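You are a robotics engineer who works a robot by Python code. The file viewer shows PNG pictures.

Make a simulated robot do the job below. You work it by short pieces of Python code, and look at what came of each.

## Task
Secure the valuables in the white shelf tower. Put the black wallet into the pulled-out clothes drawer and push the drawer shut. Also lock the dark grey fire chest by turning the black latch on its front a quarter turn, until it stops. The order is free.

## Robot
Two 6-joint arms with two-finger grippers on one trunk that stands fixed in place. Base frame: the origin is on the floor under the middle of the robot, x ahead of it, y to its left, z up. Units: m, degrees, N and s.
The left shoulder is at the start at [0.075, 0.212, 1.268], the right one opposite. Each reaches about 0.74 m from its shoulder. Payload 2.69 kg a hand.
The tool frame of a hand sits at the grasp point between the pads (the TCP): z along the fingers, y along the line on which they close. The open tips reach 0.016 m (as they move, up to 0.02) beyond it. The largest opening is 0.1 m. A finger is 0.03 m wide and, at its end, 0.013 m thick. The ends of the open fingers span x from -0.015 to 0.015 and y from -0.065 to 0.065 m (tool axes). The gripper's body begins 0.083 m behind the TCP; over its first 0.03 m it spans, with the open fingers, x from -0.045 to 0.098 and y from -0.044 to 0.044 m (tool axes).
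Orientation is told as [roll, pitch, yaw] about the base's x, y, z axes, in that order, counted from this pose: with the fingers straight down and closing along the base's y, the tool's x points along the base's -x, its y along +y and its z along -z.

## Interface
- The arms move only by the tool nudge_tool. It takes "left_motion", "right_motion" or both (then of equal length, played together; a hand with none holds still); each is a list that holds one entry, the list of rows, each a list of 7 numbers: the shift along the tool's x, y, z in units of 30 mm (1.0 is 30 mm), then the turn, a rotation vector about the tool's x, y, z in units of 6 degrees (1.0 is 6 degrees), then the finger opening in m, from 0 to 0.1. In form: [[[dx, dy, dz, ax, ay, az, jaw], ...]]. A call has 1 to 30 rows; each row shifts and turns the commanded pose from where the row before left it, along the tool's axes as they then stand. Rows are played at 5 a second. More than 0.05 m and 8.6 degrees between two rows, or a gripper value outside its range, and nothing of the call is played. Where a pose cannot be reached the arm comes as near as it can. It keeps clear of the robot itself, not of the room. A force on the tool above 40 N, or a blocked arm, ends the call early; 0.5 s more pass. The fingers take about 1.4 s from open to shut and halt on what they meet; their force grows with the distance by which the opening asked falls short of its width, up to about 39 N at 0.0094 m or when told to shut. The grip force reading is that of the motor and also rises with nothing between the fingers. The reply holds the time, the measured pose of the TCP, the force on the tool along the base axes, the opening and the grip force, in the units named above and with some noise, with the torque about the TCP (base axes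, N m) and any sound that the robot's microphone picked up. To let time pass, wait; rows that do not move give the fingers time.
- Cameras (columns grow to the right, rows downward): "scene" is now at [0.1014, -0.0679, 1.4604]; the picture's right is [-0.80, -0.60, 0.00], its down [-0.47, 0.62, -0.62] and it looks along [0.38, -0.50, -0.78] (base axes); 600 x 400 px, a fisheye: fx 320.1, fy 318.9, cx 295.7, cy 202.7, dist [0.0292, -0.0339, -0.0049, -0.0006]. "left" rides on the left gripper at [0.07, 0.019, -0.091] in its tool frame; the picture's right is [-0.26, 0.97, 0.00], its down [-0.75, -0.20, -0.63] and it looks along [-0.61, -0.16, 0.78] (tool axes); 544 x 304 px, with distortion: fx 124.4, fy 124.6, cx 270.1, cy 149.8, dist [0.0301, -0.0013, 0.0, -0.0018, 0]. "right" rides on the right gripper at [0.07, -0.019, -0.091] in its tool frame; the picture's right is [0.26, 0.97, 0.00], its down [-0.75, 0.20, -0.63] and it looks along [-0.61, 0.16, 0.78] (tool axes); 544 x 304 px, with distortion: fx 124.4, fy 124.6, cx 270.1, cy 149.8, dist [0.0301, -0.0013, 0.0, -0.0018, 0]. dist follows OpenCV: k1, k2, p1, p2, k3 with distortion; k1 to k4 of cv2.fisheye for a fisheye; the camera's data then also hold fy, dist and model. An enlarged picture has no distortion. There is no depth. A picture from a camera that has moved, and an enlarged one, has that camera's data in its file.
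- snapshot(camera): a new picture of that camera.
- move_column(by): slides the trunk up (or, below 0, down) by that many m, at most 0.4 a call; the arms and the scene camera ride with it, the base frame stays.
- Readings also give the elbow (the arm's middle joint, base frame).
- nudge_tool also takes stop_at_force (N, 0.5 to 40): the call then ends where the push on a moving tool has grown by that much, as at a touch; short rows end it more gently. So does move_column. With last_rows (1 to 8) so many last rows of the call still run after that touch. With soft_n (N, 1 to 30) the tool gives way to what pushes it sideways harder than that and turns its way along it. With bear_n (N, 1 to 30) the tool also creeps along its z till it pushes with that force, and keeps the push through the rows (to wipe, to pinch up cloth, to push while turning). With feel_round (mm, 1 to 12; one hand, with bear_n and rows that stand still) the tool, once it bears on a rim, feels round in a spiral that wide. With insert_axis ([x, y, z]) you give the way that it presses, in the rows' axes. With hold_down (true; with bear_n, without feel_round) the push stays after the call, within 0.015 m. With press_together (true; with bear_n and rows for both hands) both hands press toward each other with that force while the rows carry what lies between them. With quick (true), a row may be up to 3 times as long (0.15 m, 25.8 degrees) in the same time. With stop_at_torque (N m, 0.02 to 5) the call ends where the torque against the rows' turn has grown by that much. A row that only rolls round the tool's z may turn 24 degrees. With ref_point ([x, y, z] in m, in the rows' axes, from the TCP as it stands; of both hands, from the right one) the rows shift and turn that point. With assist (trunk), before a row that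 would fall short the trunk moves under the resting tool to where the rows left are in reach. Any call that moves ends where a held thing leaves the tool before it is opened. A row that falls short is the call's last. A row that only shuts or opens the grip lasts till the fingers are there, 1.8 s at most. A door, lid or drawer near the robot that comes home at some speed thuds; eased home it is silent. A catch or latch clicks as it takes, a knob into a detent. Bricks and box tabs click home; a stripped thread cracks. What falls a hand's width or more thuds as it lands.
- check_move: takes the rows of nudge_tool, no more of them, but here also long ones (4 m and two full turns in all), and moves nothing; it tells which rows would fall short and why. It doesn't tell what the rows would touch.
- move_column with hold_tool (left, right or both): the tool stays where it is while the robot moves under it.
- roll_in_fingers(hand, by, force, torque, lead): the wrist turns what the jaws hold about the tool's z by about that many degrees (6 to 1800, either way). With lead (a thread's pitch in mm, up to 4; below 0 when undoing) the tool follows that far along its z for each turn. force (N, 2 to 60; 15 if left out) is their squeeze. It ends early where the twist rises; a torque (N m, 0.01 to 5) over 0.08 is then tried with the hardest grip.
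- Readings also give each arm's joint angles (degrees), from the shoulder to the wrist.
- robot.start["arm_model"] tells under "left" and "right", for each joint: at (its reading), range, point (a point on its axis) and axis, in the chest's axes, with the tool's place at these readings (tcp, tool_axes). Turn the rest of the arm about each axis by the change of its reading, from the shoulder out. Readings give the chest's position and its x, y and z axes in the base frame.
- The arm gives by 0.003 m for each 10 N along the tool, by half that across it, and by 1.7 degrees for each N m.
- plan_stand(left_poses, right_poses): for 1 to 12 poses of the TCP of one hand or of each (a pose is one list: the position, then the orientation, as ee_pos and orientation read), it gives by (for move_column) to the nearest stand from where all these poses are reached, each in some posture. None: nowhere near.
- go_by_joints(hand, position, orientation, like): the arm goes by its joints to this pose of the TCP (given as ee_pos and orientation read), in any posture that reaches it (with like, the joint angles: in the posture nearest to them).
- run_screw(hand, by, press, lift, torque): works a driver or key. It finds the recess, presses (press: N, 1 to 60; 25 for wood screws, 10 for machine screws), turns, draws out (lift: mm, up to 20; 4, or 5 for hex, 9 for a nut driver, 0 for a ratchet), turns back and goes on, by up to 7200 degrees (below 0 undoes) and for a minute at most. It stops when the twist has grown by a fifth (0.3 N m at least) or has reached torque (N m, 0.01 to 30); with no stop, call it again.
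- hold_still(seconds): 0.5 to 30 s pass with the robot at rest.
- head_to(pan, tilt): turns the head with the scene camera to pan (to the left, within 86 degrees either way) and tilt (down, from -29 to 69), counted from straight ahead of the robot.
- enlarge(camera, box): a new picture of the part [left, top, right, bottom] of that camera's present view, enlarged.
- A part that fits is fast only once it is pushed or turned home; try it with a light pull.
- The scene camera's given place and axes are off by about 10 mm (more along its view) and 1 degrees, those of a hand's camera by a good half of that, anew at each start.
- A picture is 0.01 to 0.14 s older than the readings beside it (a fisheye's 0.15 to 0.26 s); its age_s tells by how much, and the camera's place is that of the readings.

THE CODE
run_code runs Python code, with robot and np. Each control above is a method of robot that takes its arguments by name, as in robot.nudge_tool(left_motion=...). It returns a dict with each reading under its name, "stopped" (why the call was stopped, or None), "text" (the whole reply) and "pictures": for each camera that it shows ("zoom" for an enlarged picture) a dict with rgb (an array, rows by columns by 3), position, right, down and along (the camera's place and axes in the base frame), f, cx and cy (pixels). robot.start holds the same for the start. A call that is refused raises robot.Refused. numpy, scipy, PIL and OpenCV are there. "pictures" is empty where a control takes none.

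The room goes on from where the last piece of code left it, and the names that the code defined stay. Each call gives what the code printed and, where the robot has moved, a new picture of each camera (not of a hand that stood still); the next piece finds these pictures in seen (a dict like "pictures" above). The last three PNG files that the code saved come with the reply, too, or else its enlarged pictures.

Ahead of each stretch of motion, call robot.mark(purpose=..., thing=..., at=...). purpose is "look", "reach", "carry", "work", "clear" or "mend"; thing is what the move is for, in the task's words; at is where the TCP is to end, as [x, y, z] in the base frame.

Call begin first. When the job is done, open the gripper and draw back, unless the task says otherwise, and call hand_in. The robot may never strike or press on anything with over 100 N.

Request:
begin()

```text
The code runs in /workdir/runs/start0.
t: 0.0
left_ee_pos: [0.2708, 0.2882, 1.2787]
left_orientation: [0.1, 0.0, 0.0]
left_wrist_force: [-1.0, 0.8, 0.3]
left_moment: [0.03, -0.02, 0.01]
left_width: 0.0998
left_finger_force: 0.0
left_joint angles: [15.3, 136.8, 0.0, 114.6, -41.0, 86.2, -159.0]
left_elbow: [0.0645, 0.409, 1.4814]
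right_ee_pos: [0.2912, -0.3344, 1.2812]
right_orientation: [0.0, 0.0, 0.1]
right_wrist_force: [-0.3, 0.4, -0.2]
right_moment: [0.02, 0.02, -0.01]
right_width: 0.1
right_finger_force: 0.1
right_joint angles: [13.7, 129.7, 0.0, 105.1, -48.2, 93.1, -164.3]
right_elbow: [0.0712, -0.4314, 1.4549]
trunk travel left (down, up): [-0.825, 0.115]
chest position: [0.0001, 0.0005, 1.2673]
chest axes: [[1.0, -0.0004, -0.0001], [0.0004, 1.0, 0.0], [0.0001, 0.0, 1.0]]
head pan, tilt: [-52.9, 51.5]
at 0 s; pictures: scene, right, left
```

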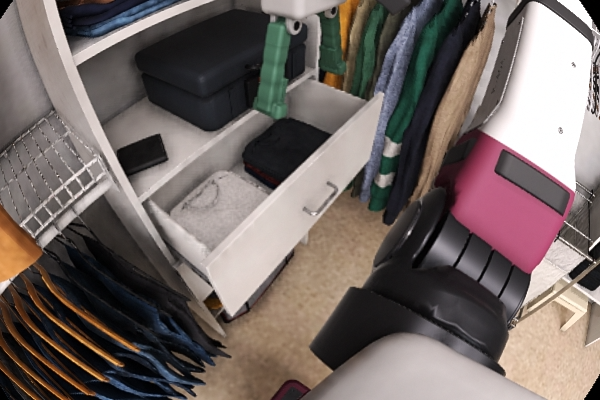

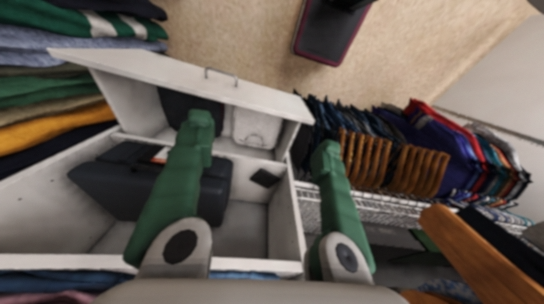

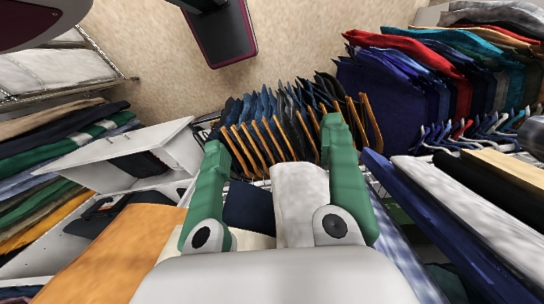

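```python
import numpy as np, cv2
from PIL import Image
print(robot.start.keys())
for k,v in robot.start['pictures'].items():
    print(k,{a:(b if a!='rgb' else b.shape) for a,b in v.items()})
print(robot.start['arm_model'])
r=robot.enlarge(camera='scene',box=[100,0,400,200])
print(r['text'])
Image.fromarray(r['pictures']['zoom']['rgb']).save('a.png')
print({a:(b if a!='rgb' else b.shape) for a,b in r['pictures']['zoom'].items()})
Image.fromarray(robot.start['pictures']['scene']['rgb']).resize((1800,1200),Image.LANCZOS).save('b.png')
Image.fromarray(robot.start['pictures']['right']['rgb']).resize((1632,912),Image.LANCZOS).save('c.png')
```

```text
dict_keys(['stopped', 'text', 't', 'left_ee_pos', 'left_orientation', 'left_wrist_force', 'left_moment', 'left_width', 'left_finger_force', 'left_joint angles', 'left_elbow', 'right_ee_pos', 'right_orientation', 'right_wrist_force', 'right_moment', 'right_width', 'right_finger_force', 'right_joint angles', 'right_elbow', 'trunk travel left (down, up)', 'chest position', 'chest axes', 'head pan, tilt', 'pictures', 'arm_model'])
scene {'position': array([ 0.1014, -0.0679,  1.4604]), 'right': array([-0.7977, -0.603 ,  0.    ]), 'down': array([-0.4717,  0.6239, -0.6231]), 'along': array([ 0.3757, -0.4971, -0.7821]), 'f': 320.1, 'cx': 295.7, 'cy': 202.7, 'fy': 318.9, 'dist': array([ 0.0292, -0.0339, -0.0049, -0.0006]), 'model': 'fisheye', 'age_s': 0.168, 'rgb': (400, 600, 3)}
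right {'position': array([ 0.2207, -0.3538,  1.3714]), 'right': array([-2.569e-01,  9.664e-01, -1.000e-04]), 'down': array([0.7507, 0.1996, 0.6298]), 'along': array([ 0.6086,  0.1618, -0.7768]), 'f': 124.4, 'cx': 270.1, 'cy': 149.8, 'fy': 124.6, 'dist': array([ 0.0301, -0.0013,  0.    , -0.0018,  0.    ]), 'model': 'radial', 'age_s': 0.018, 'rgb': (304, 544, 3)}
left {'position': array([0.2012, 0.3063, 1.3707]), 'right': array([ 0.2604,  0.9655, -0.001 ]), 'down': array([ 0.7508, -0.2018,  0.629 ]), 'along': array([ 0.6071, -0.1645, -0.7774]), 'f': 124.4, 'cx': 270.1, 'cy': 149.8, 'fy': 124.6, 'dist': array([ 0.0301, -0.0013,  0.    , -0.0018,  0.    ]), 'model': 'radial', 'age_s': 0.023, 'rgb': (304, 544, 3)}
{'left': {'at': [15.3, 136.8, 0.0, 114.59, -41.03, 86.15, -158.99], 'range': [[-66.0, 170.0], [-23.0, 147.0], [0.0, 0.0], [2.0, 144.0], [-164.0, 164.0], [-115.0, 115.0], [-172.0, 172.0]], 'point': [[0.0699, 0.148, 0.0001], [0.0749, 0.2121, 0.0007], [0.0637, 0.2716, 0.0622], [0.0639, 0.4083, 0.2125], [0.1419, 0.3977, 0.2282], [0.2705, 0.2873, 0.2175], [0.2705, 0.2873, 0.1625]], 'axis': [[0.0, -0.9553, -0.2955], [0.9645, -0.078, 0.2522], [0.0, 0.0, 0.0], [0.2295, 0.7199, -0.655], [-0.9314, 0.3579, 0.067], [0.3587, 0.9335, 0.0], [-0.0001, 0.0, 1.0]], 'slides': [False, False, False, False, False, False, False], 'tcp': [0.2705, 0.2873, 0.0125], 'tool_axes': [[-1.0, 0.0001, -0.0001], [0.0001, 1.0, 0.0], [0.0001, 0.0, -1.0]]}, 'right': {'at': [13.72, 129.73, 0.0, 105.15, -48.16, 93.08, -164.34], 'range': [[-66.0, 170.0], [-23.0, 147.0], [0.0, 0.0], [2.0, 144.0], [-164.0, 164.0], [-115.0, 115.0], [-172.0, 172.0]], 'point': [[0.0699, -0.148, 0.0001], [0.0744, -0.2121, 0.0006], [0.0666, -0.2787, 0.0548], [0.075, -0.4323, 0.1877], [0.152, -0.432, 0.2101], [0.2905, -0.3341, 0.2188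], [0.2905, -0.3341, 0.1638]], 'axis': [[0.0, -0.9553, 0.2955], [-0.9715, -0.0701, -0.2266], [0.0, 0.0, 0.0], [-0.2191, 0.6313, 0.7439], [0.9615, 0.2694, 0.0545], [-0.2698, 0.9629, 0.0], [0.0007, 0.0002, -1.0]], 'slides': [False, False, False, False, False, False, False], 'tcp': [0.2906, -0.3341, 0.0138], 'tool_axes': [[-1.0, 0.0001, -0.0007], [0.0001, 1.0, 0.0002], [0.0007, 0.0002, -1.0]]}}
1.52 times; it has an f, cx and cy of its own
{'position': array([ 0.1014, -0.0679,  1.4604]), 'right': array([-0.7977, -0.603 ,  0.    ]), 'down': array([-0.4717,  0.6239, -0.6231]), 'along': array([ 0.3757, -0.4971, -0.7821]), 'f': 486.1, 'cx': 409.1, 'cy': 514.7, 'age_s': 0.168, 'rgb': (600, 600, 3)}
at 0 s; pictures: a.png, b.png, c.png
```

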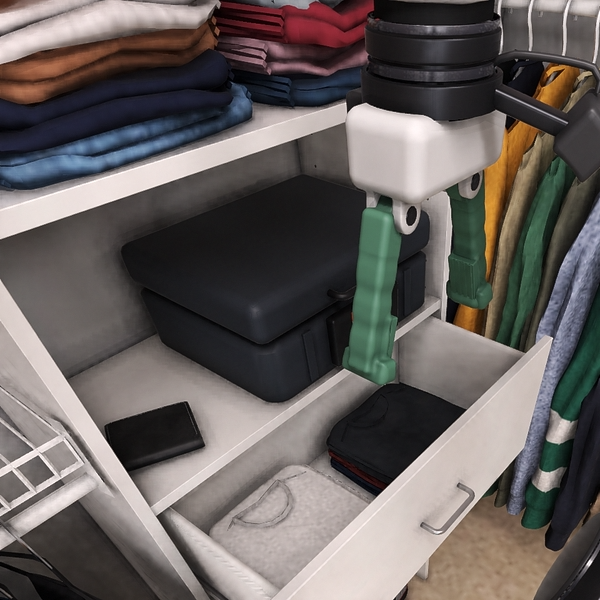

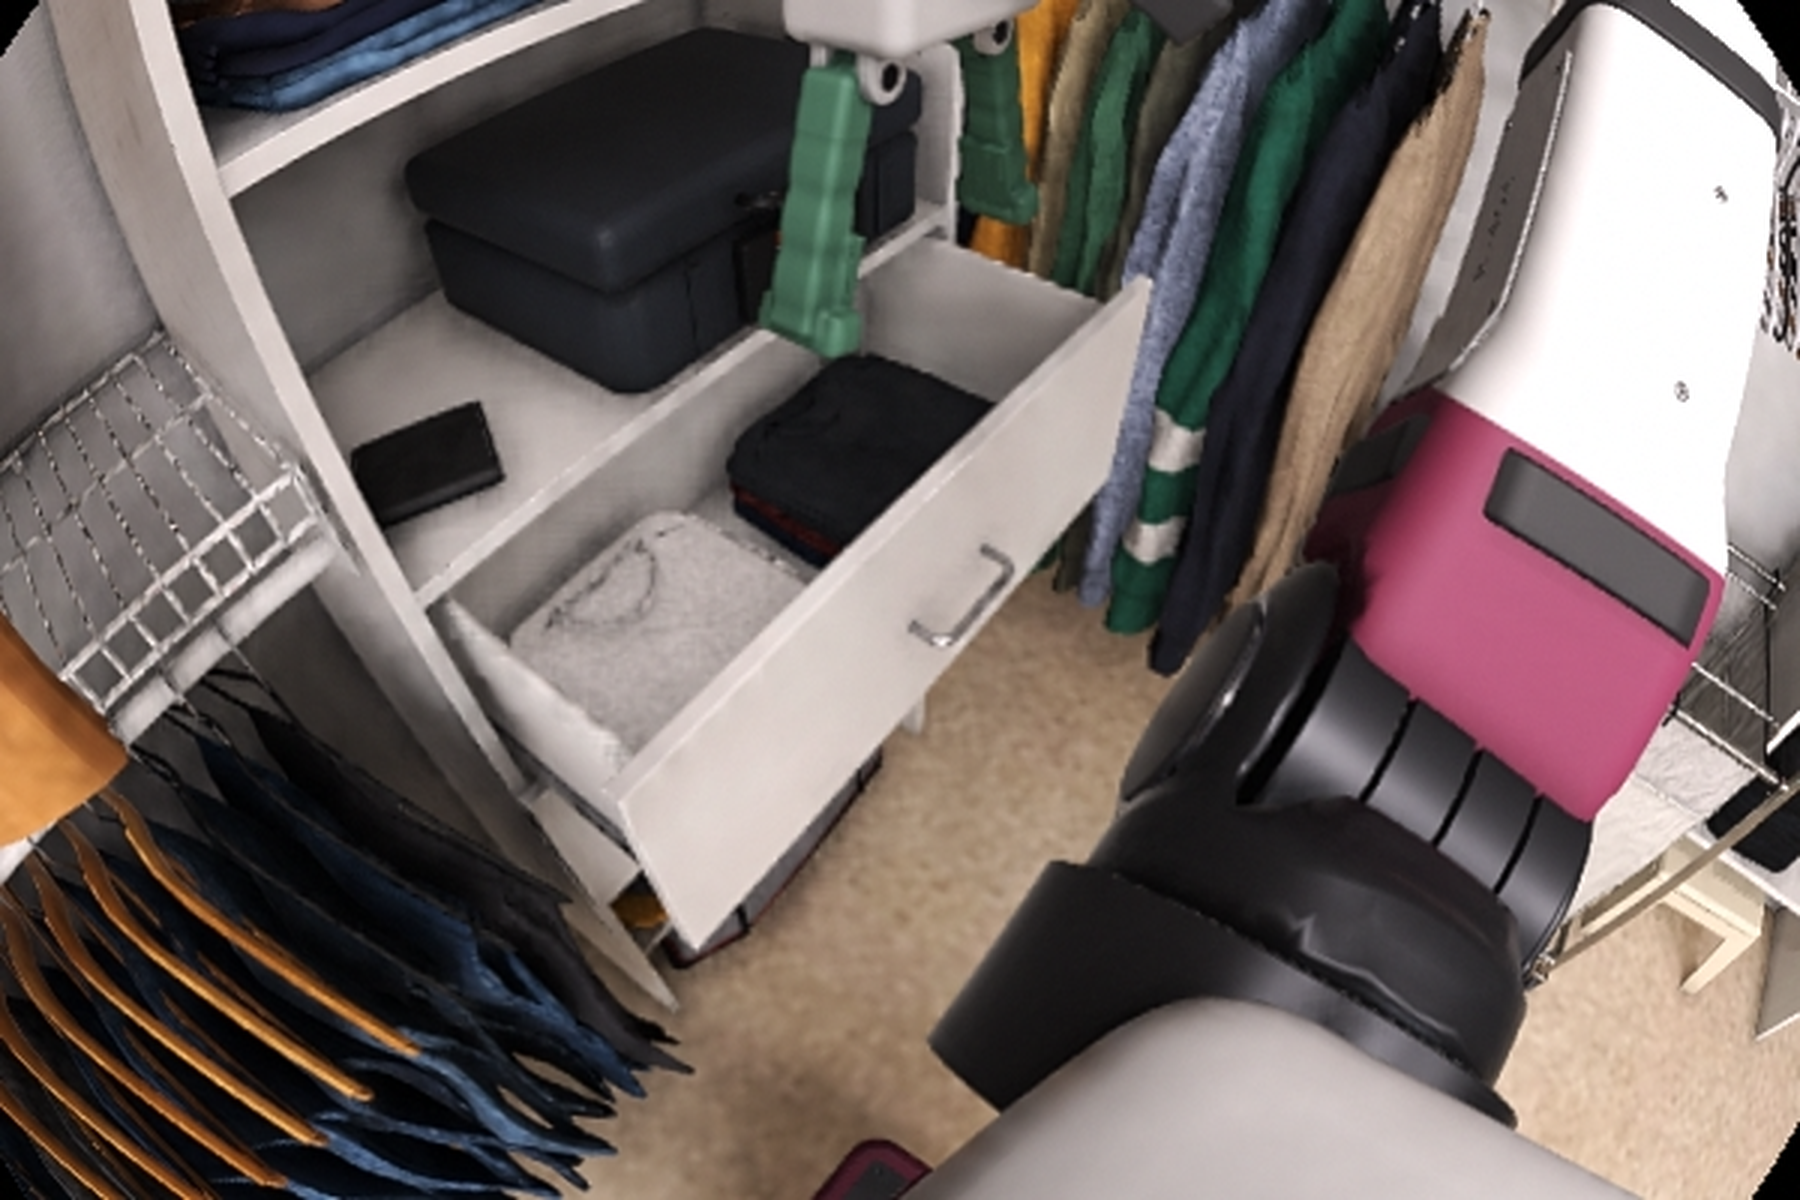

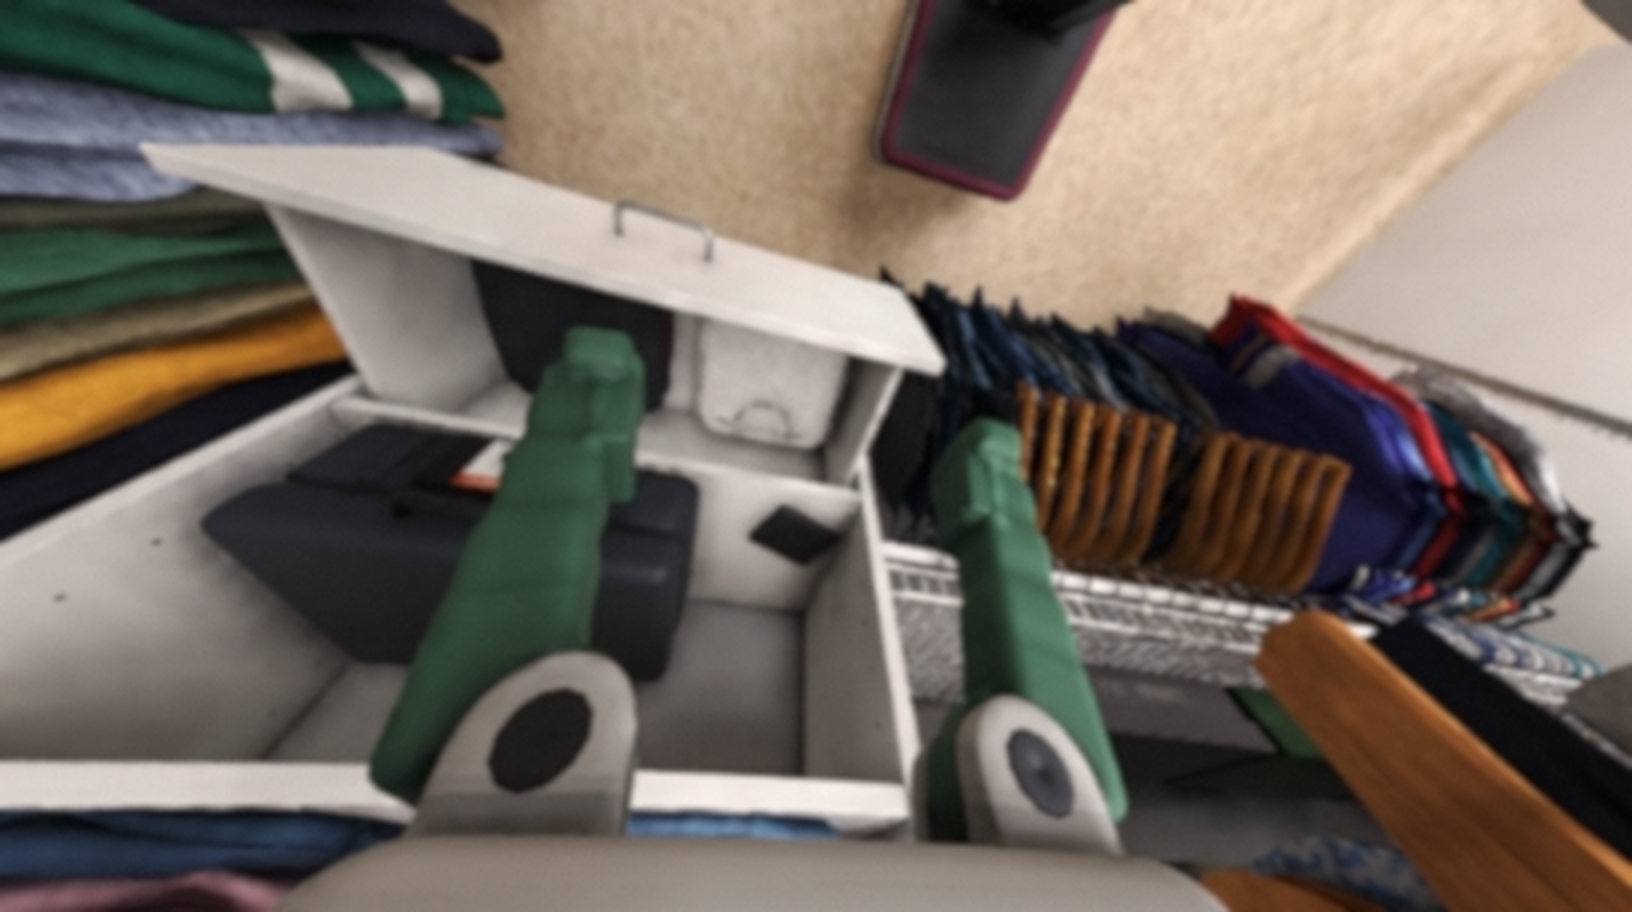

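```python
from scipy.spatial.transform import Rotation as Rot
np.set_printoptions(precision=4,suppress=True)
def ray(p,u,v):
    f=p['f'];fy=p.get('fy',f)
    K=np.array([[f,0,p['cx']],[0,fy,p['cy']],[0,0,1.]])
    pt=np.array([[[u,v]]],float)
    m=p.get('model')
    if m=='fisheye':
        x,y=cv2.fisheye.undistortPoints(pt,K,np.array(p['dist'],float))[0,0]
    elif m=='radial':
        x,y=cv2.undistortPointsIter(pt,K,np.array(p['dist'],float),None,None,(3,100,1e-9))[0,0]
    else:
        x,y=(u-p['cx'])/f,(v-p['cy'])/fy
    d=x*np.array(p['right'])+y*np.array(p['down'])+np.array(p['along'])
    return np.array(p['position'],float),d/np.linalg.norm(d)
def proj(p,X):
    X=np.atleast_2d(X)-np.array(p['position'])
    c=np.stack([X@np.array(p['right']),X@np.array(p['down']),X@np.array(p['along'])],1)
    f=p['f'];fy=p.get('fy',f)
    K=np.array([[f,0,p['cx']],[0,fy,p['cy']],[0,0,1.]])
    m=p.get('model')
    if m=='fisheye':
        return cv2.fisheye.projectPoints(c[None],np.zeros(3),np.zeros(3),K,np.array(p['dist'],float))[0].reshape(-1,2)
    d=np.array(p['dist'],float) if m=='radial' else np.zeros(5)
    return cv2.projectPoints(c,np.zeros(3),np.zeros(3),K,d)[0].reshape(-1,2)
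def tri(*rays):
    A=np.zeros((3,3));b=np.zeros(3)
    for o,d in rays:
        M=np.eye(3)-np.outer(d,d);A+=M;b+=M@o
    X=np.linalg.solve(A,b)
    e=[np.linalg.norm(np.cross(X-o,d)) for o,d in rays]
    return X,np.round(e,4)
def hit(r,ax,val):
    o,d=r;return o+d*(val-o[ax])/d[ax]
S0=robot.start['pictures']['scene'];R0=robot.start['pictures']['right'];L0=robot.start['pictures']['left']
def s3(u,v):return ((u+.5)/3-.5,(v+.5)/3-.5)
pts={'front top L':((620,797),(940,371)),'front top R':((1146,280),(145,148)),'front bot L':((695,950),(900,288)),
'shelf L':((425,603),(858,490)),'shelf R':((942,210),(340,403)),'handle L base':((914,626),(708,258)),'handle R base':((985,549),(619,233)),
'handle L':((945,642),(710,230)),'handle R':((1012,567),(620,203)),
'wallet a':((482,402),(751,538)),'wallet b':((503,477),(782,507)),'top shelf L':((225,185),(905,800))}
for k,(a,b) in pts.items():
    print(k,*tri(ray(S0,*s3(*a)),ray(R0,*s3(*b))))
Image.fromarray(L0['rgb']).resize((1632,912),Image.LANCZOS).save('c.png')
r=robot.enlarge(camera='scene',box=[100,110,190,200]);Zw=r['pictures']['zoom'];Image.fromarray(Zw['rgb']).save('a.png');print(r['text'])
r=robot.enlarge(camera='scene',box=[210,40,320,130]);Zl=r['pictures']['zoom'];Image.fromarray((255*(Zl['rgb']/255.)**0.55).astype(np.uint8)).save('b.png');print(r['text'])
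```

```text
front top L [ 0.3671 -0.1678  0.9939] [0.0033 0.0033]
front top R [ 0.3643 -0.8168  1.0005] [0.0044 0.0044]
front bot L [ 0.3617 -0.1658  0.7293] [0.0041 0.0041]
shelf L [ 0.589  -0.184   0.9779] [0.0035 0.0035]
shelf R [ 0.5912 -0.8101  0.9937] [0.0031 0.0031]
handle L base [ 0.3606 -0.448   0.8611] [0.0021 0.0021]
handle R base [ 0.3617 -0.551   0.8606] [0.0019 0.0019]
handle L [ 0.3295 -0.4468  0.8663] [0.0028 0.0028]
handle R [ 0.331  -0.5466  0.8626] [0.0028 0.0028]
wallet a [ 0.6902 -0.3237  1.0159] [0.0022 0.0022]
wallet b [ 0.6264 -0.2902  0.9982] [0.0005 0.0005]
top shelf L [ 0.5873 -0.1802  1.3106] [0.0006 0.0006]
4.96 times; it has an f, cx and cy of its own
4.90 times; it has an f, cx and cy of its own
at 0 s; pictures: c.png, a.png, b.png
```

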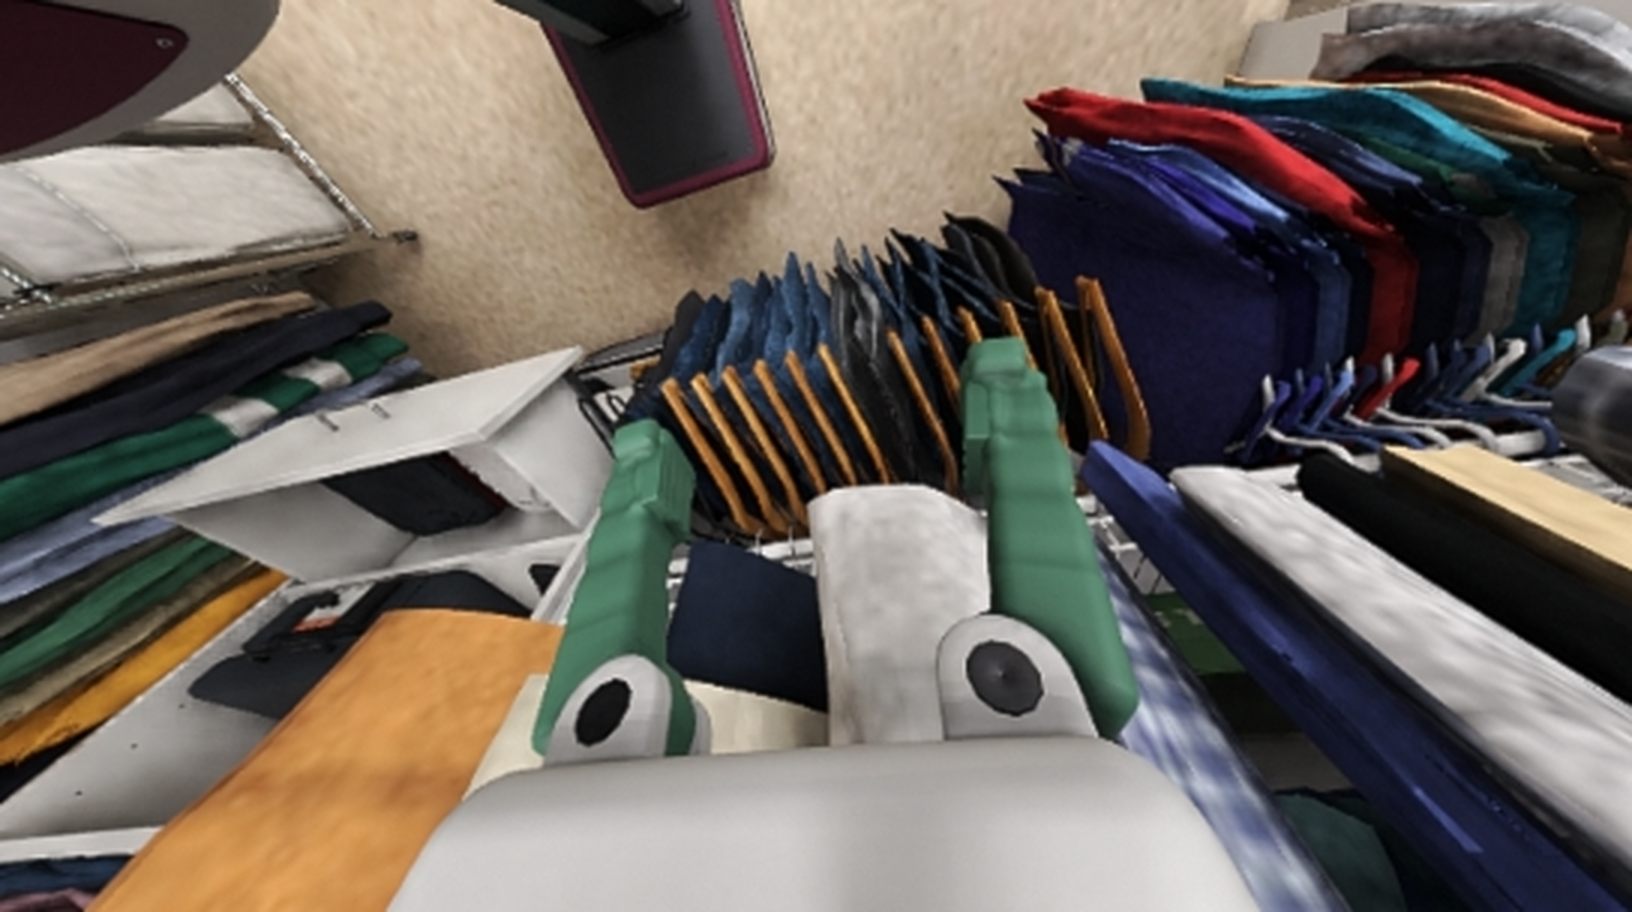

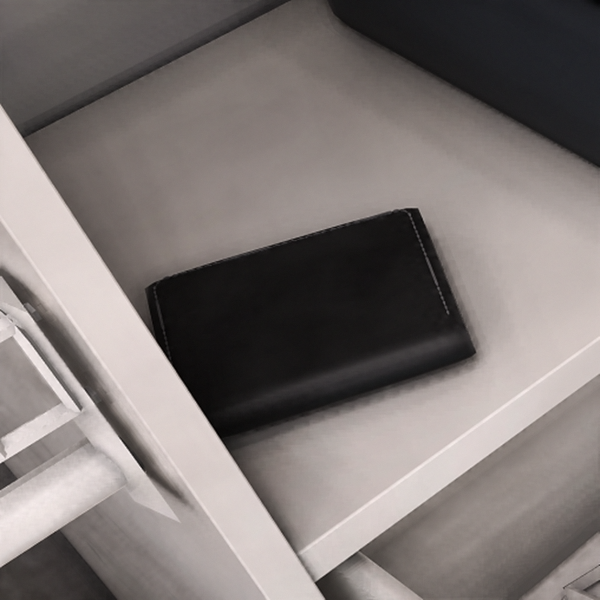

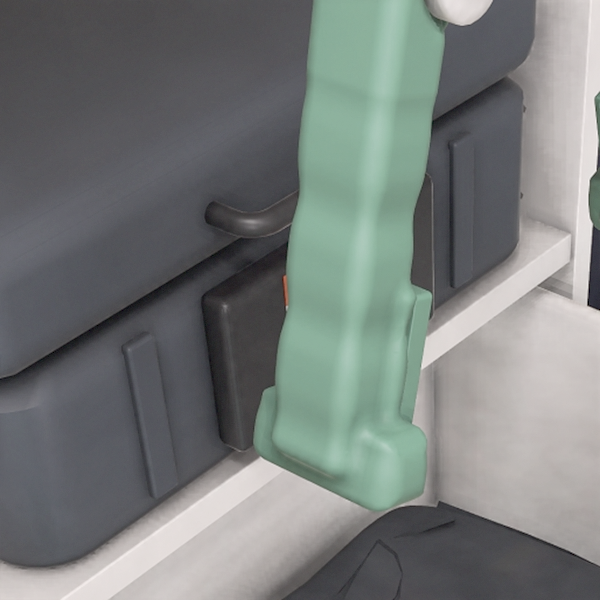

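```python
def gam(a,g=0.55):return (255*(a/255.)**g).astype(np.uint8)
r=robot.enlarge(camera='right',box=[225,135,305,215]);Zrw=r['pictures']['zoom'];Image.fromarray(gam(Zrw['rgb'],.7)).save('a.png');print(r['text'])
r=robot.enlarge(camera='right',box=[100,110,200,210]);Zrl=r['pictures']['zoom'];Image.fromarray(gam(Zrl['rgb'])).save('b.png');print(r['text'])
r=robot.enlarge(camera='left',box=[70,175,140,235]);Zll=r['pictures']['zoom'];Image.fromarray(gam(Zll['rgb'])).save('c.png');print(r['text'])
```

```text
3.87 times; it has an f, cx and cy of its own
3.13 times; it has an f, cx and cy of its own
5.30 times; it has an f, cx and cy of its own
at 0 s; pictures: a.png, b.png, c.png
```

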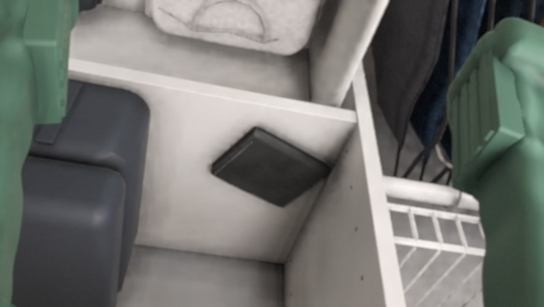

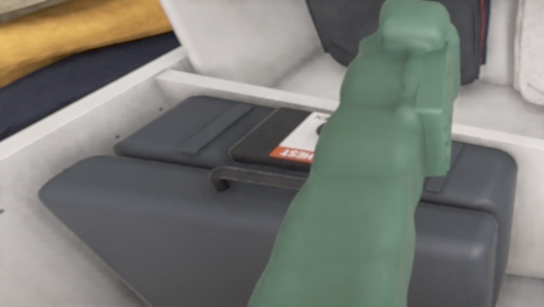

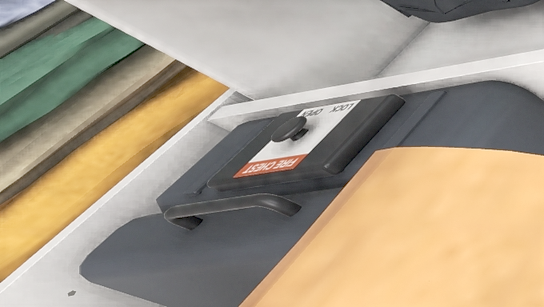

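```python
for k,(a,b) in {'w right':((415,209),(212,171)),'w near':((474,353),(256,127)),'w far':((147,288),(283,206)),'shelf L top':((300,553),(357,122)),'shelf L bot':((314,580),(356,111))}.items():
    print(k,*tri(ray(Zw,*a),ray(Zrw,*b)))
for z in (0.99,1.0,1.01):
    print(z,[hit(ray(Zrw,*b),2,z) for b in [(212,171),(256,127),(329,168),(283,206)]])
    print(z,[hit(ray(Zw,*b),2,z) for b in [(415,209),(474,353),(147,288)]])
print('label TR',tri(ray(Zrl,268,155),ray(Zll,233,177)))
print('label BR',tri(ray(Zrl,314,112),ray(Zll,304,109)))
print('latch',tri(ray(Zrl,322,130),ray(Zll,289,129)))
print('label TL',tri(ray(Zl,284,277),ray(Zll,295,169)))
print('handle R',tri(ray(Zrl,220,186),ray(Zll,192,223)))
print('handle L',tri(ray(Zl,212,212),ray(Zll,292,210)))
print('shelf R', tri(ray(Zrl,158,80),ray(Zll,210,121),ray(Zl,571,235)))
r=robot.enlarge(camera='left',box=[85,180,130,220]);Zll2=r['pictures']['zoom'];Image.fromarray(gam(Zll2['rgb'],.7)[::-1,::-1]).resize((1088,608),Image.LANCZOS).save('c.png');print(r['text'])
```

```text
w right [ 0.698  -0.325   1.0117] [0.0017 0.0017]
w near [ 0.6197 -0.2887  0.9993] [0.0005 0.0005]
w far [ 0.7481 -0.2248  1.0098] [0.0014 0.0014]
shelf L top [ 0.5857 -0.1803  0.9969] [0.0001 0.0001]
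shelf L bot [ 0.5863 -0.1795  0.98  ] [0.0007 0.0007]
0.99 [array([ 0.7238, -0.3234,  0.99  ]), array([ 0.6304, -0.2869,  0.99  ]), array([ 0.6802, -0.1826,  0.99  ]), array([ 0.7743, -0.2182,  0.99  ])]
0.99 [array([ 0.7299, -0.3382,  0.99  ]), array([ 0.6295, -0.293 ,  0.99  ]), array([ 0.779 , -0.2321,  0.99  ])]
1.0 [array([ 0.7106, -0.3242,  1.    ]), array([ 0.6197, -0.2887,  1.    ]), array([ 0.6682, -0.1871,  1.    ]), array([ 0.7598, -0.2217,  1.    ])]
1.0 [array([ 0.7165, -0.3325,  1.    ]), array([ 0.6183, -0.2882,  1.    ]), array([ 0.7646, -0.2286,  1.    ])]
1.01 [array([ 0.6974, -0.3249,  1.01  ]), array([ 0.6089, -0.2904,  1.01  ]), array([ 0.6561, -0.1916,  1.01  ]), array([ 0.7453, -0.2253,  1.01  ])]
1.01 [array([ 0.7031, -0.3267,  1.01  ]), array([ 0.607 , -0.2834,  1.01  ]), array([ 0.7502, -0.2251,  1.01  ])]
label TR (array([ 0.589 , -0.6503,  1.0697]), array([0.0073, 0.0073]))
label BR (array([ 0.5887, -0.649 ,  0.9969]), array([0.0061, 0.0061]))
latch (array([ 0.5813, -0.6203,  1.0288]), array([0.0071, 0.0071]))
label TL (array([ 0.5897, -0.5736,  1.0699]), array([0.0057, 0.0057]))
handle R (array([ 0.6019, -0.6724,  1.1054]), array([0.0084, 0.0084]))
handle L (array([ 0.5996, -0.5431,  1.1086]), array([0.0075, 0.0075]))
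shelf R (array([ 0.6059, -0.8368,  0.9758]), array([0.0058, 0.0093, 0.0048]))
7.95 times; it has an f, cx and cy of its own
at 0 s; pictures: c.png
```

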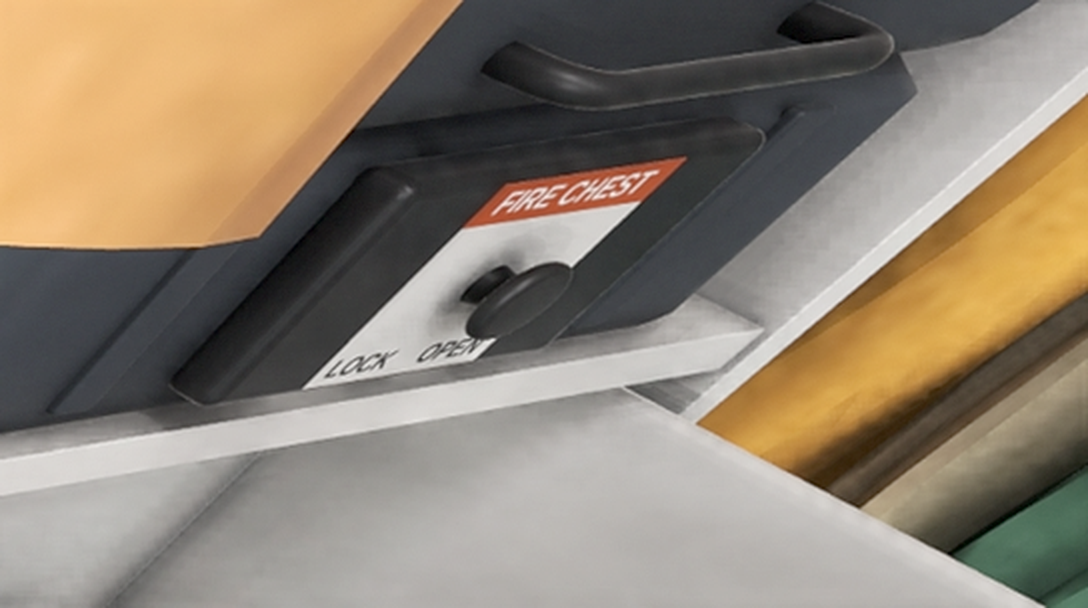

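```python
AM=robot.start['arm_model']['right']
def fk(q,chest=np.array([0,0.0005,1.2673]),AM=AM):
    R=np.eye(3);t=np.zeros(3);P=[]
    for i in range(7):
        p=np.array(AM['point'][i]);a=np.array(AM['axis'][i])
        P.append(R@p+t+chest)
        if np.linalg.norm(a)<.5: continue
        Ri=Rot.from_rotvec(a/np.linalg.norm(a)*np.radians(q[i]-AM['at'][i])).as_matrix()
        t=t+R@(p-Ri@p);R=R@Ri
    return R@np.array(AM['tcp'])+t+chest,R@np.array(AM['tool_axes']).T,np.array(P)
from scipy.optimize import least_squares
IDX=[0,1,3,4,5,6]
lo=np.array([AM['range'][i][0] for i in IDX]);hi=np.array([AM['range'][i][1] for i in IDX])
def ik(p,R,q0,chest=np.array([0,0.0005,1.2673])):
    def f(x):
        q=np.zeros(7);q[IDX]=x
        pp,RR,_=fk(q,chest)
        return np.r_[(pp-p)*10,Rot.from_matrix(RR@R.T).as_rotvec()]
    s=least_squares(f,np.clip(np.array(q0,float)[IDX],lo+.01,hi-.01),bounds=(lo,hi))
    q=np.zeros(7);q[IDX]=s.x
    return q,np.linalg.norm(s.fun)
R00=np.diag([-1.,1,-1])
def o2R(o):return Rot.from_euler('xyz',o,degrees=True).as_matrix()@R00
def R2o(R):return Rot.from_matrix(R@R00.T).as_euler('xyz',degrees=True)
def HT(h,t,roll=0):
    # heading h, tilt t from straight down, camera on the far/top side
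    h,t=np.radians([h,t])
    z=np.array([np.sin(t)*np.cos(h),np.sin(t)*np.sin(h),-np.cos(t)])
    x=np.array([np.cos(t)*np.cos(h),np.cos(t)*np.sin(h),np.sin(t)])
    return np.stack([x,np.cross(z,x),z],1)@Rot.from_euler('z',roll,degrees=True).as_matrix()
q0=np.array(AM['at'])
for name,p,R in [('press',[.683,-.257,1.025],HT(25,45)),('dragged',[.63,-.28,1.025],HT(0,45)),('grasp',[.63,-.28,1.012],HT(41,28)),('place',[.48,-.33,.82],HT(41,5)),('place2',[.48,-.33,.82],HT(70,15)),('push0',[.33,-.4,.9],HT(0,60)),('push1',[.56,-.4,.9],HT(0,60)),('latch',[.565,-.61,1.03],HT(0,90))]:
    for seed in ([40,60,0,50,-48,60,0],[40,60,0,50,100,-60,0]):
        q,e=ik(np.array(p),R,seed);print(name,q.round(0),round(e,3),'elbow',fk(q)[2][3],'wrist',fk(q)[2][5])
r=robot.enlarge(camera='scene',box=[240,0,360,120]);Zf=r['pictures']['zoom'];Image.fromarray(gam(Zf['rgb'],.8)).save('a.png')
r=robot.enlarge(camera='scene',box=[150,100,340,270]);Zd=r['pictures']['zoom'];Image.fromarray(gam(Zd['rgb'],.8)).save('b.png')
r=robot.enlarge(camera='right',box=[130,80,380,280]);Zrf=r['pictures']['zoom'];Image.fromarray(gam(Zrf['rgb'],.8)).resize((1088,608),Image.LANCZOS).save('c.png')
```

```text
press [  50.   31.    0.   44. -127.   60.  -39.] 0.0 elbow [ 0.3149 -0.3228  1.1412] wrist [ 0.5517 -0.3183  1.17  ]
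press [ 48.  21.   0.  66.  35. -71. 162.] 0.0 elbow [ 0.3143 -0.278   1.1127] wrist [ 0.5516 -0.3183  1.1699]
dragged [  36.   32.    0.   80. -152.   71.    5.] 0.0 elbow [ 0.2661 -0.3433  1.0929] wrist [ 0.4851 -0.28    1.17  ]
dragged [ 35.  16.   0.  89.  15. -77. 172.] 0.305 elbow [ 0.2665 -0.2719  1.0579] wrist [ 0.4859 -0.2953  1.1654]
grasp [  53.   35.    0.   40. -130.   81.  -53.] 0.0 elbow [ 0.3206 -0.335   1.1638] wrist [ 0.5574 -0.3432  1.193 ]
grasp [ 51.  25.   0.  64.  41. -91. 147.] 0.0 elbow [ 0.322  -0.2942  1.1327] wrist [ 0.5573 -0.3432  1.193 ]
place [  27.   31.    0.   55. -147.   82.  -51.] 0.0 elbow [ 0.2296 -0.3458  1.0631] wrist [ 0.4666 -0.3418  1.0242]
place [ 26.  17.   0.  70.  20. -91. 141.] 0.0 elbow [ 0.2277 -0.2836  1.0328] wrist [ 0.4665 -0.3417  1.0242]
place2 [  27.   34.    0.   46. -133.   78.  -89.] 0.0 elbow [ 0.2301 -0.3571  1.0713] wrist [ 0.4619 -0.3799  1.018 ]
place2 [ 25.  23.   0.  68.  36. -89. 109.] 0.0 elbow [ 0.2255 -0.3105  1.0413] wrist [ 0.4618 -0.3799  1.018 ]
push0 [-35.  42.   0.  98. -80.   5. -61.] 0.0 elbow [-0.0695 -0.3919  1.0859] wrist [ 0.1525 -0.4001  1.0025]
push0 [-36.  54.   0. 114. 164.  10.  67.] 0.112 elbow [-0.0551 -0.4349  1.1285] wrist [ 0.1399 -0.3986  0.9839]
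push1 [  10.   36.    0.   63. -111.   22.  -37.] 0.0 elbow [ 0.1496 -0.3783  1.0443] wrist [ 0.3825 -0.4001  1.0025]
push1 [  9.  27.   0.  83.  34. -32. 172.] 0.067 elbow [ 0.1456 -0.3407  1.0195] wrist [ 0.3814 -0.4121  0.9979]
latch [  33.   46.    0.    8.  -18.   50. -127.] 0.082 elbow [ 0.2416 -0.4007  1.1239] wrist [ 0.3583 -0.5944  1.0388]
latch [ 33.  57.   0.  18. 151. -47.  72.] 0.052 elbow [ 0.224  -0.438   1.1644] wrist [ 0.3589 -0.6005  1.0367]
at 0 s; pictures: a.png, b.png, c.png
```

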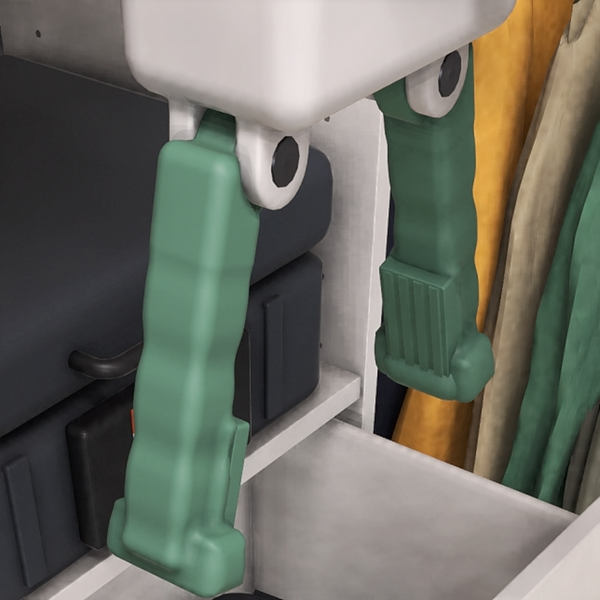

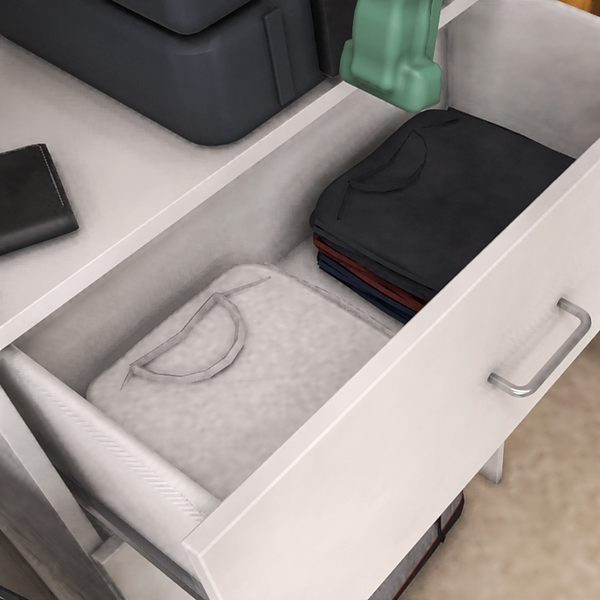

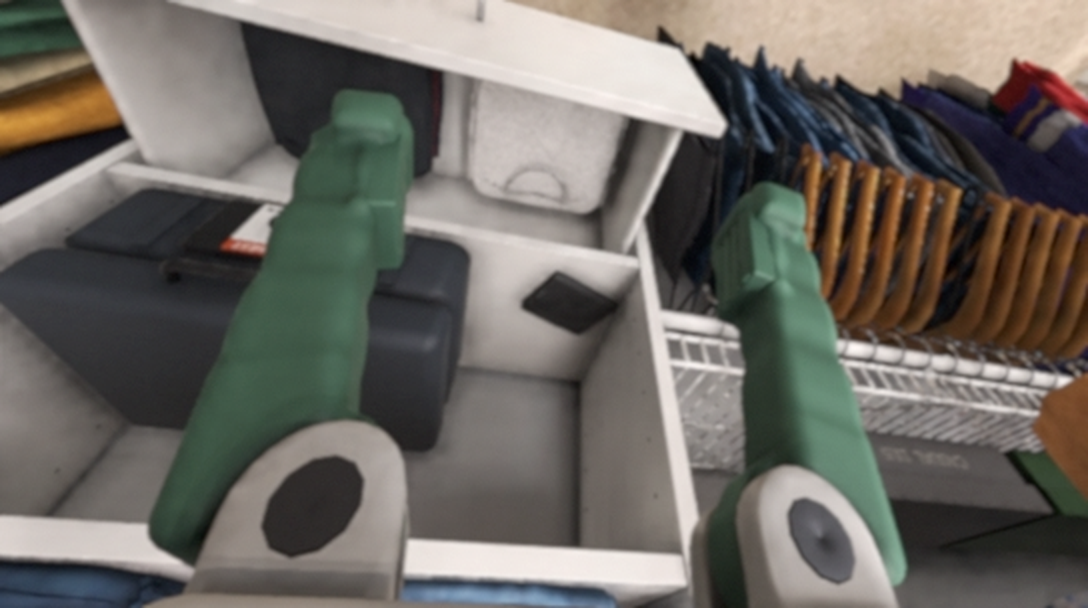

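```python
def s2(u,v):return ((u+.5)/2-.5,(v+.5)/2-.5)
for k,(a,b) in {'grey collar R':((216,295),(507,191)),'grey collar L':((133,369),(565,199)),'grey corner R':((245,264),(480,193)),'grey corner L':((88,392),(596,209)),'black corner':((311,220),(428,172)),
  'front inner top L':((183,543),(718,137)),'front outer top L':((197,553),(726,127))}.items():
    print(k,*tri(ray(Zd,*a),ray(Zrf,*s2(*b))))
print('collar via Zrw',tri(ray(Zd,216,295),ray(Zrw,192,28)),tri(ray(Zd,133,369),ray(Zrw,268,40)))
T0=np.array(robot.start['right_ee_pos'])
for k,(a,b) in {'pad top -x':((444,288),(400,204)),'pad top +x':((383,265),(403,263)),'pad bot -x':((450,378),(409,133)),'pin':((450,70),(312,505))}.items():
    X,e=tri(ray(Zf,*a),ray(Zrf,*s2(*b)));print(k,X-T0,e)
for k,(a,b) in {'pad top -x':((247,423),(772,280)),'pin':((286,160),(820,540))}.items():
    X,e=tri(ray(Zf,*a),ray(Zrf,*s2(*b)));print(k,X-T0,e)
# chest
print('chest FL bottom',hit(ray(S0,*s3(625,392)),2,.996),'BL bottom',hit(ray(S0,*s3(445,300)),2,.996))
print('chest top FL',tri(ray(S0,*s3(603,236)),ray(R0,*s3(655,572))))
print('upper shelf', [hit(ray(S0,*s3(*a)),0,.586) for a in [(222,172),(230,198)]],[hit(ray(R0,*s3(*a)),0,.586) for a in [(900,785),(900,817)]])
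print('hanger',tri(ray(S0,*s3(415,1050)),ray(R0,*s3(1027,390)),ray(L0,*s3(668,385))))
print('orange',tri(ray(R0,*s3(1310,615)),ray(L0,*s3(390,612))))
```

```text
grey collar R [ 0.6215 -0.384   0.8394] [0.004 0.004]
grey collar L [ 0.621  -0.2855  0.8303] [0.0053 0.0053]
grey corner R [ 0.632  -0.4272  0.8408] [0.0006 0.0006]
grey corner L [ 0.6018 -0.2362  0.8658] [0.0052 0.0052]
black corner [ 0.6243 -0.5133  0.8324] [0.0059 0.0059]
front inner top L [ 0.3759 -0.1656  0.9887] [0.0002 0.0002]
front outer top L [ 0.3616 -0.1651  0.9937] [0.0003 0.0003]
collar via Zrw (array([ 0.6275, -0.386 ,  0.8361]), array([0.0016, 0.0016])) (array([ 0.6166, -0.2817,  0.8414]), array([0.0014, 0.0014]))
pad top -x [-0.0095 -0.0464  0.0189] [0.0014 0.0014]
pad top +x [ 0.0102 -0.046   0.0197] [0.0008 0.0008]
pad bot -x [-0.0098 -0.0547 -0.0107] [0.0013 0.0013]
pin [-0.0129 -0.035   0.0752] [0.0015 0.0015]
pad top -x [-0.0114  0.0455  0.0214] [0.002 0.002]
pin [-0.0125  0.0302  0.0745] [0.0017 0.0017]
chest FL bottom [ 0.6241 -0.4135  0.996 ] BL bottom [ 0.8964 -0.4106  0.996 ]
chest top FL (array([ 0.6287, -0.428 ,  1.1289]), array([0.0018, 0.0018]))
upper shelf [array([ 0.586 , -0.1806,  1.3175]), array([ 0.586 , -0.1799,  1.3026])] [array([ 0.586 , -0.1834,  1.303 ]), array([ 0.586 , -0.1871,  1.3208])]
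hanger (array([0.4095, 0.0307, 0.8774]), array([0.0045, 0.0029, 0.0018]))
orange (array([ 0.3578, -0.0065,  1.2488]), array([0.0037, 0.0037]))
at 0 s; pictures: none, as the robot has not moved
```

```python
from scipy.spatial.transform import Slerp
last=robot.start
def pose(r=None):
    r=r or last
    return np.array(r['right_ee_pos'],float),o2R(r['right_orientation'])
def rows_from(p0,R0,poses):
    rows=[];p,R=p0,R0
    for pp,RR,j in poses:
        d=R.T@(np.array(pp)-p)/0.03
        a=Rot.from_matrix(R.T@RR).as_rotvec(degrees=True)/6
        rows.append([*map(float,d),*map(float,a),float(np.clip(j,0,.1))]);p,R=np.array(pp),RR
    return rows
def bez(P,s):
    P=[np.array(x,float) for x in P]
    while len(P)>1:P=[a*(1-s)+b*s for a,b in zip(P,P[1:])]
    return P[0]
def ease(n,k=0.2):
    t=np.linspace(0,1,1001);v=np.minimum(1,np.minimum(t/k,(1-t)/k)+0.15);c=np.cumsum(v);c=(c-c[0])/(c[-1]-c[0])
    return np.interp(np.arange(1,n+1)/n,t,c)
def curve(P,Ra,Rb,ja,jb,n,k=0.2):
    sl=Slerp([0,1],Rot.from_matrix([Ra,Rb]))
    return [(bez(P,s),sl(s).as_matrix(),ja+(jb-ja)*s) for s in ease(n,k)]
def sim(poses,q=None,every=2):
    q=np.array(q if q is not None else last['right_joint angles'],float);ch=np.array(last['chest position'])
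    for i,(p,R,j) in enumerate(poses):
        q,e=ik(np.array(p),R,q,ch);P=fk(q,ch)[2]
        if i%every==0 or i==len(poses)-1:print(i,np.round(p,3),q.round(0),round(e,3),'el',P[3].round(3),'wr',P[5].round(3),'cam',(p+R@[.098,-.019,-.11]).round(3))
def lim(rows):
    a=np.array(rows);return np.linalg.norm(a[:,:3],axis=1).max()*.03,np.linalg.norm(a[:,3:6],axis=1).max()*6
p0,Rr0=pose()
pre=np.array([.655,-.273,1.075])
path=curve([p0,[.36,-.36,1.17],[.50,-.33,1.10],pre],Rr0,HT(30,45),.1,.05,24)
rows=rows_from(p0,Rr0,path);print(lim(rows));sim(path)
print(robot.check_move(right_motion=[rows])['text'])
```

```text
(np.float64(0.023664936751503052), np.float64(7.423678794913936))
0 [ 0.294 -0.335  1.277] [  13.  129.    0.  105.  -48.   92. -163.] 0.0 el [ 0.078 -0.433  1.453] wr [ 0.295 -0.338  1.482] cam [ 0.196 -0.353  1.387]
2 [ 0.306 -0.339  1.259] [   8.  128.    0.  103.  -48.   89. -158.] 0.0 el [ 0.086 -0.439  1.446] wr [ 0.309 -0.353  1.464] cam [ 0.208 -0.349  1.37 ]
4 [ 0.329 -0.343  1.231] [  -3.  128.    0.  100.  -43.   81. -152.] 0.0 el [ 0.101 -0.44   1.442] wr [ 0.332 -0.376  1.433] cam [ 0.233 -0.341  1.344]
6 [ 0.357 -0.344  1.204] [ -15.  131.    0.   96.  -34.   71. -148.] 0.0 el [ 0.121 -0.433  1.445] wr [ 0.355 -0.397  1.402] cam [ 0.265 -0.331  1.32 ]
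8 [ 0.389 -0.342  1.179] [ -27.  135.    0.   94.  -21.   62. -147.] 0.0 el [ 0.147 -0.423  1.446] wr [ 0.376 -0.413  1.371] cam [ 0.304 -0.32   1.299]
10 [ 0.423 -0.338  1.156] [ -38.  140.    0.   92.   -4.   54. -147.] 0.0 el [ 0.177 -0.41   1.444] wr [ 0.397 -0.423  1.341] cam [ 0.347 -0.309  1.281]
12 [ 0.46  -0.331  1.136] [ -47.  146.    0.   91.   15.   48. -148.] 0.0 el [ 0.208 -0.393  1.437] wr [ 0.417 -0.426  1.313] cam [ 0.395 -0.298  1.266]
14 [ 0.499 -0.322  1.118] [ -49.  147.    0.  101.   40.   35. -156.] 0.16 el [ 0.213 -0.391  1.435] wr [ 0.406 -0.423  1.283] cam [ 0.446 -0.288  1.253]
16 [ 0.54  -0.311  1.103] [ -49.  147.    0.  106.   59.   32. -161.] 0.506 el [ 0.212 -0.391  1.435] wr [ 0.396 -0.429  1.271] cam [ 0.498 -0.279  1.242]
18 [ 0.583 -0.298  1.09 ] [ -49.  147.    0.  106.   66.   33. -153.] 0.932 el [ 0.213 -0.391  1.435] wr [ 0.394 -0.435  1.269] cam [ 0.552 -0.272  1.233]
20 [ 0.624 -0.284  1.081] [ -48.  147.    0.  106.   69.   34. -143.] 1.356 el [ 0.212 -0.391  1.436] wr [ 0.395 -0.438  1.273] cam [ 0.602 -0.265  1.226]
22 [ 0.649 -0.275  1.076] [ -48.  147.    0.  106.   70.   34. -136.] 1.617 el [ 0.211 -0.391  1.437] wr [ 0.395 -0.439  1.276] cam [ 0.632 -0.262  1.223]
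23 [ 0.655 -0.273  1.075] [ -48.  147.    0.  106.   70.   34. -134.] 1.676 el [ 0.211 -0.39   1.437] wr [ 0.396 -0.439  1.277] cam [ 0.638 -0.261  1.222]
right hand would fall short: row 14, 15, 16, 17, 18, 19, 20, 21, 22, 23 (row 14: joint 2 at its end (1 is at the shoulder); short by 0.016 m and 5.0 degrees; another posture of the arm reaches the last pose; with assist the robot looks for a place from which the rows are in reach)
at 0 s; pictures: scene
```

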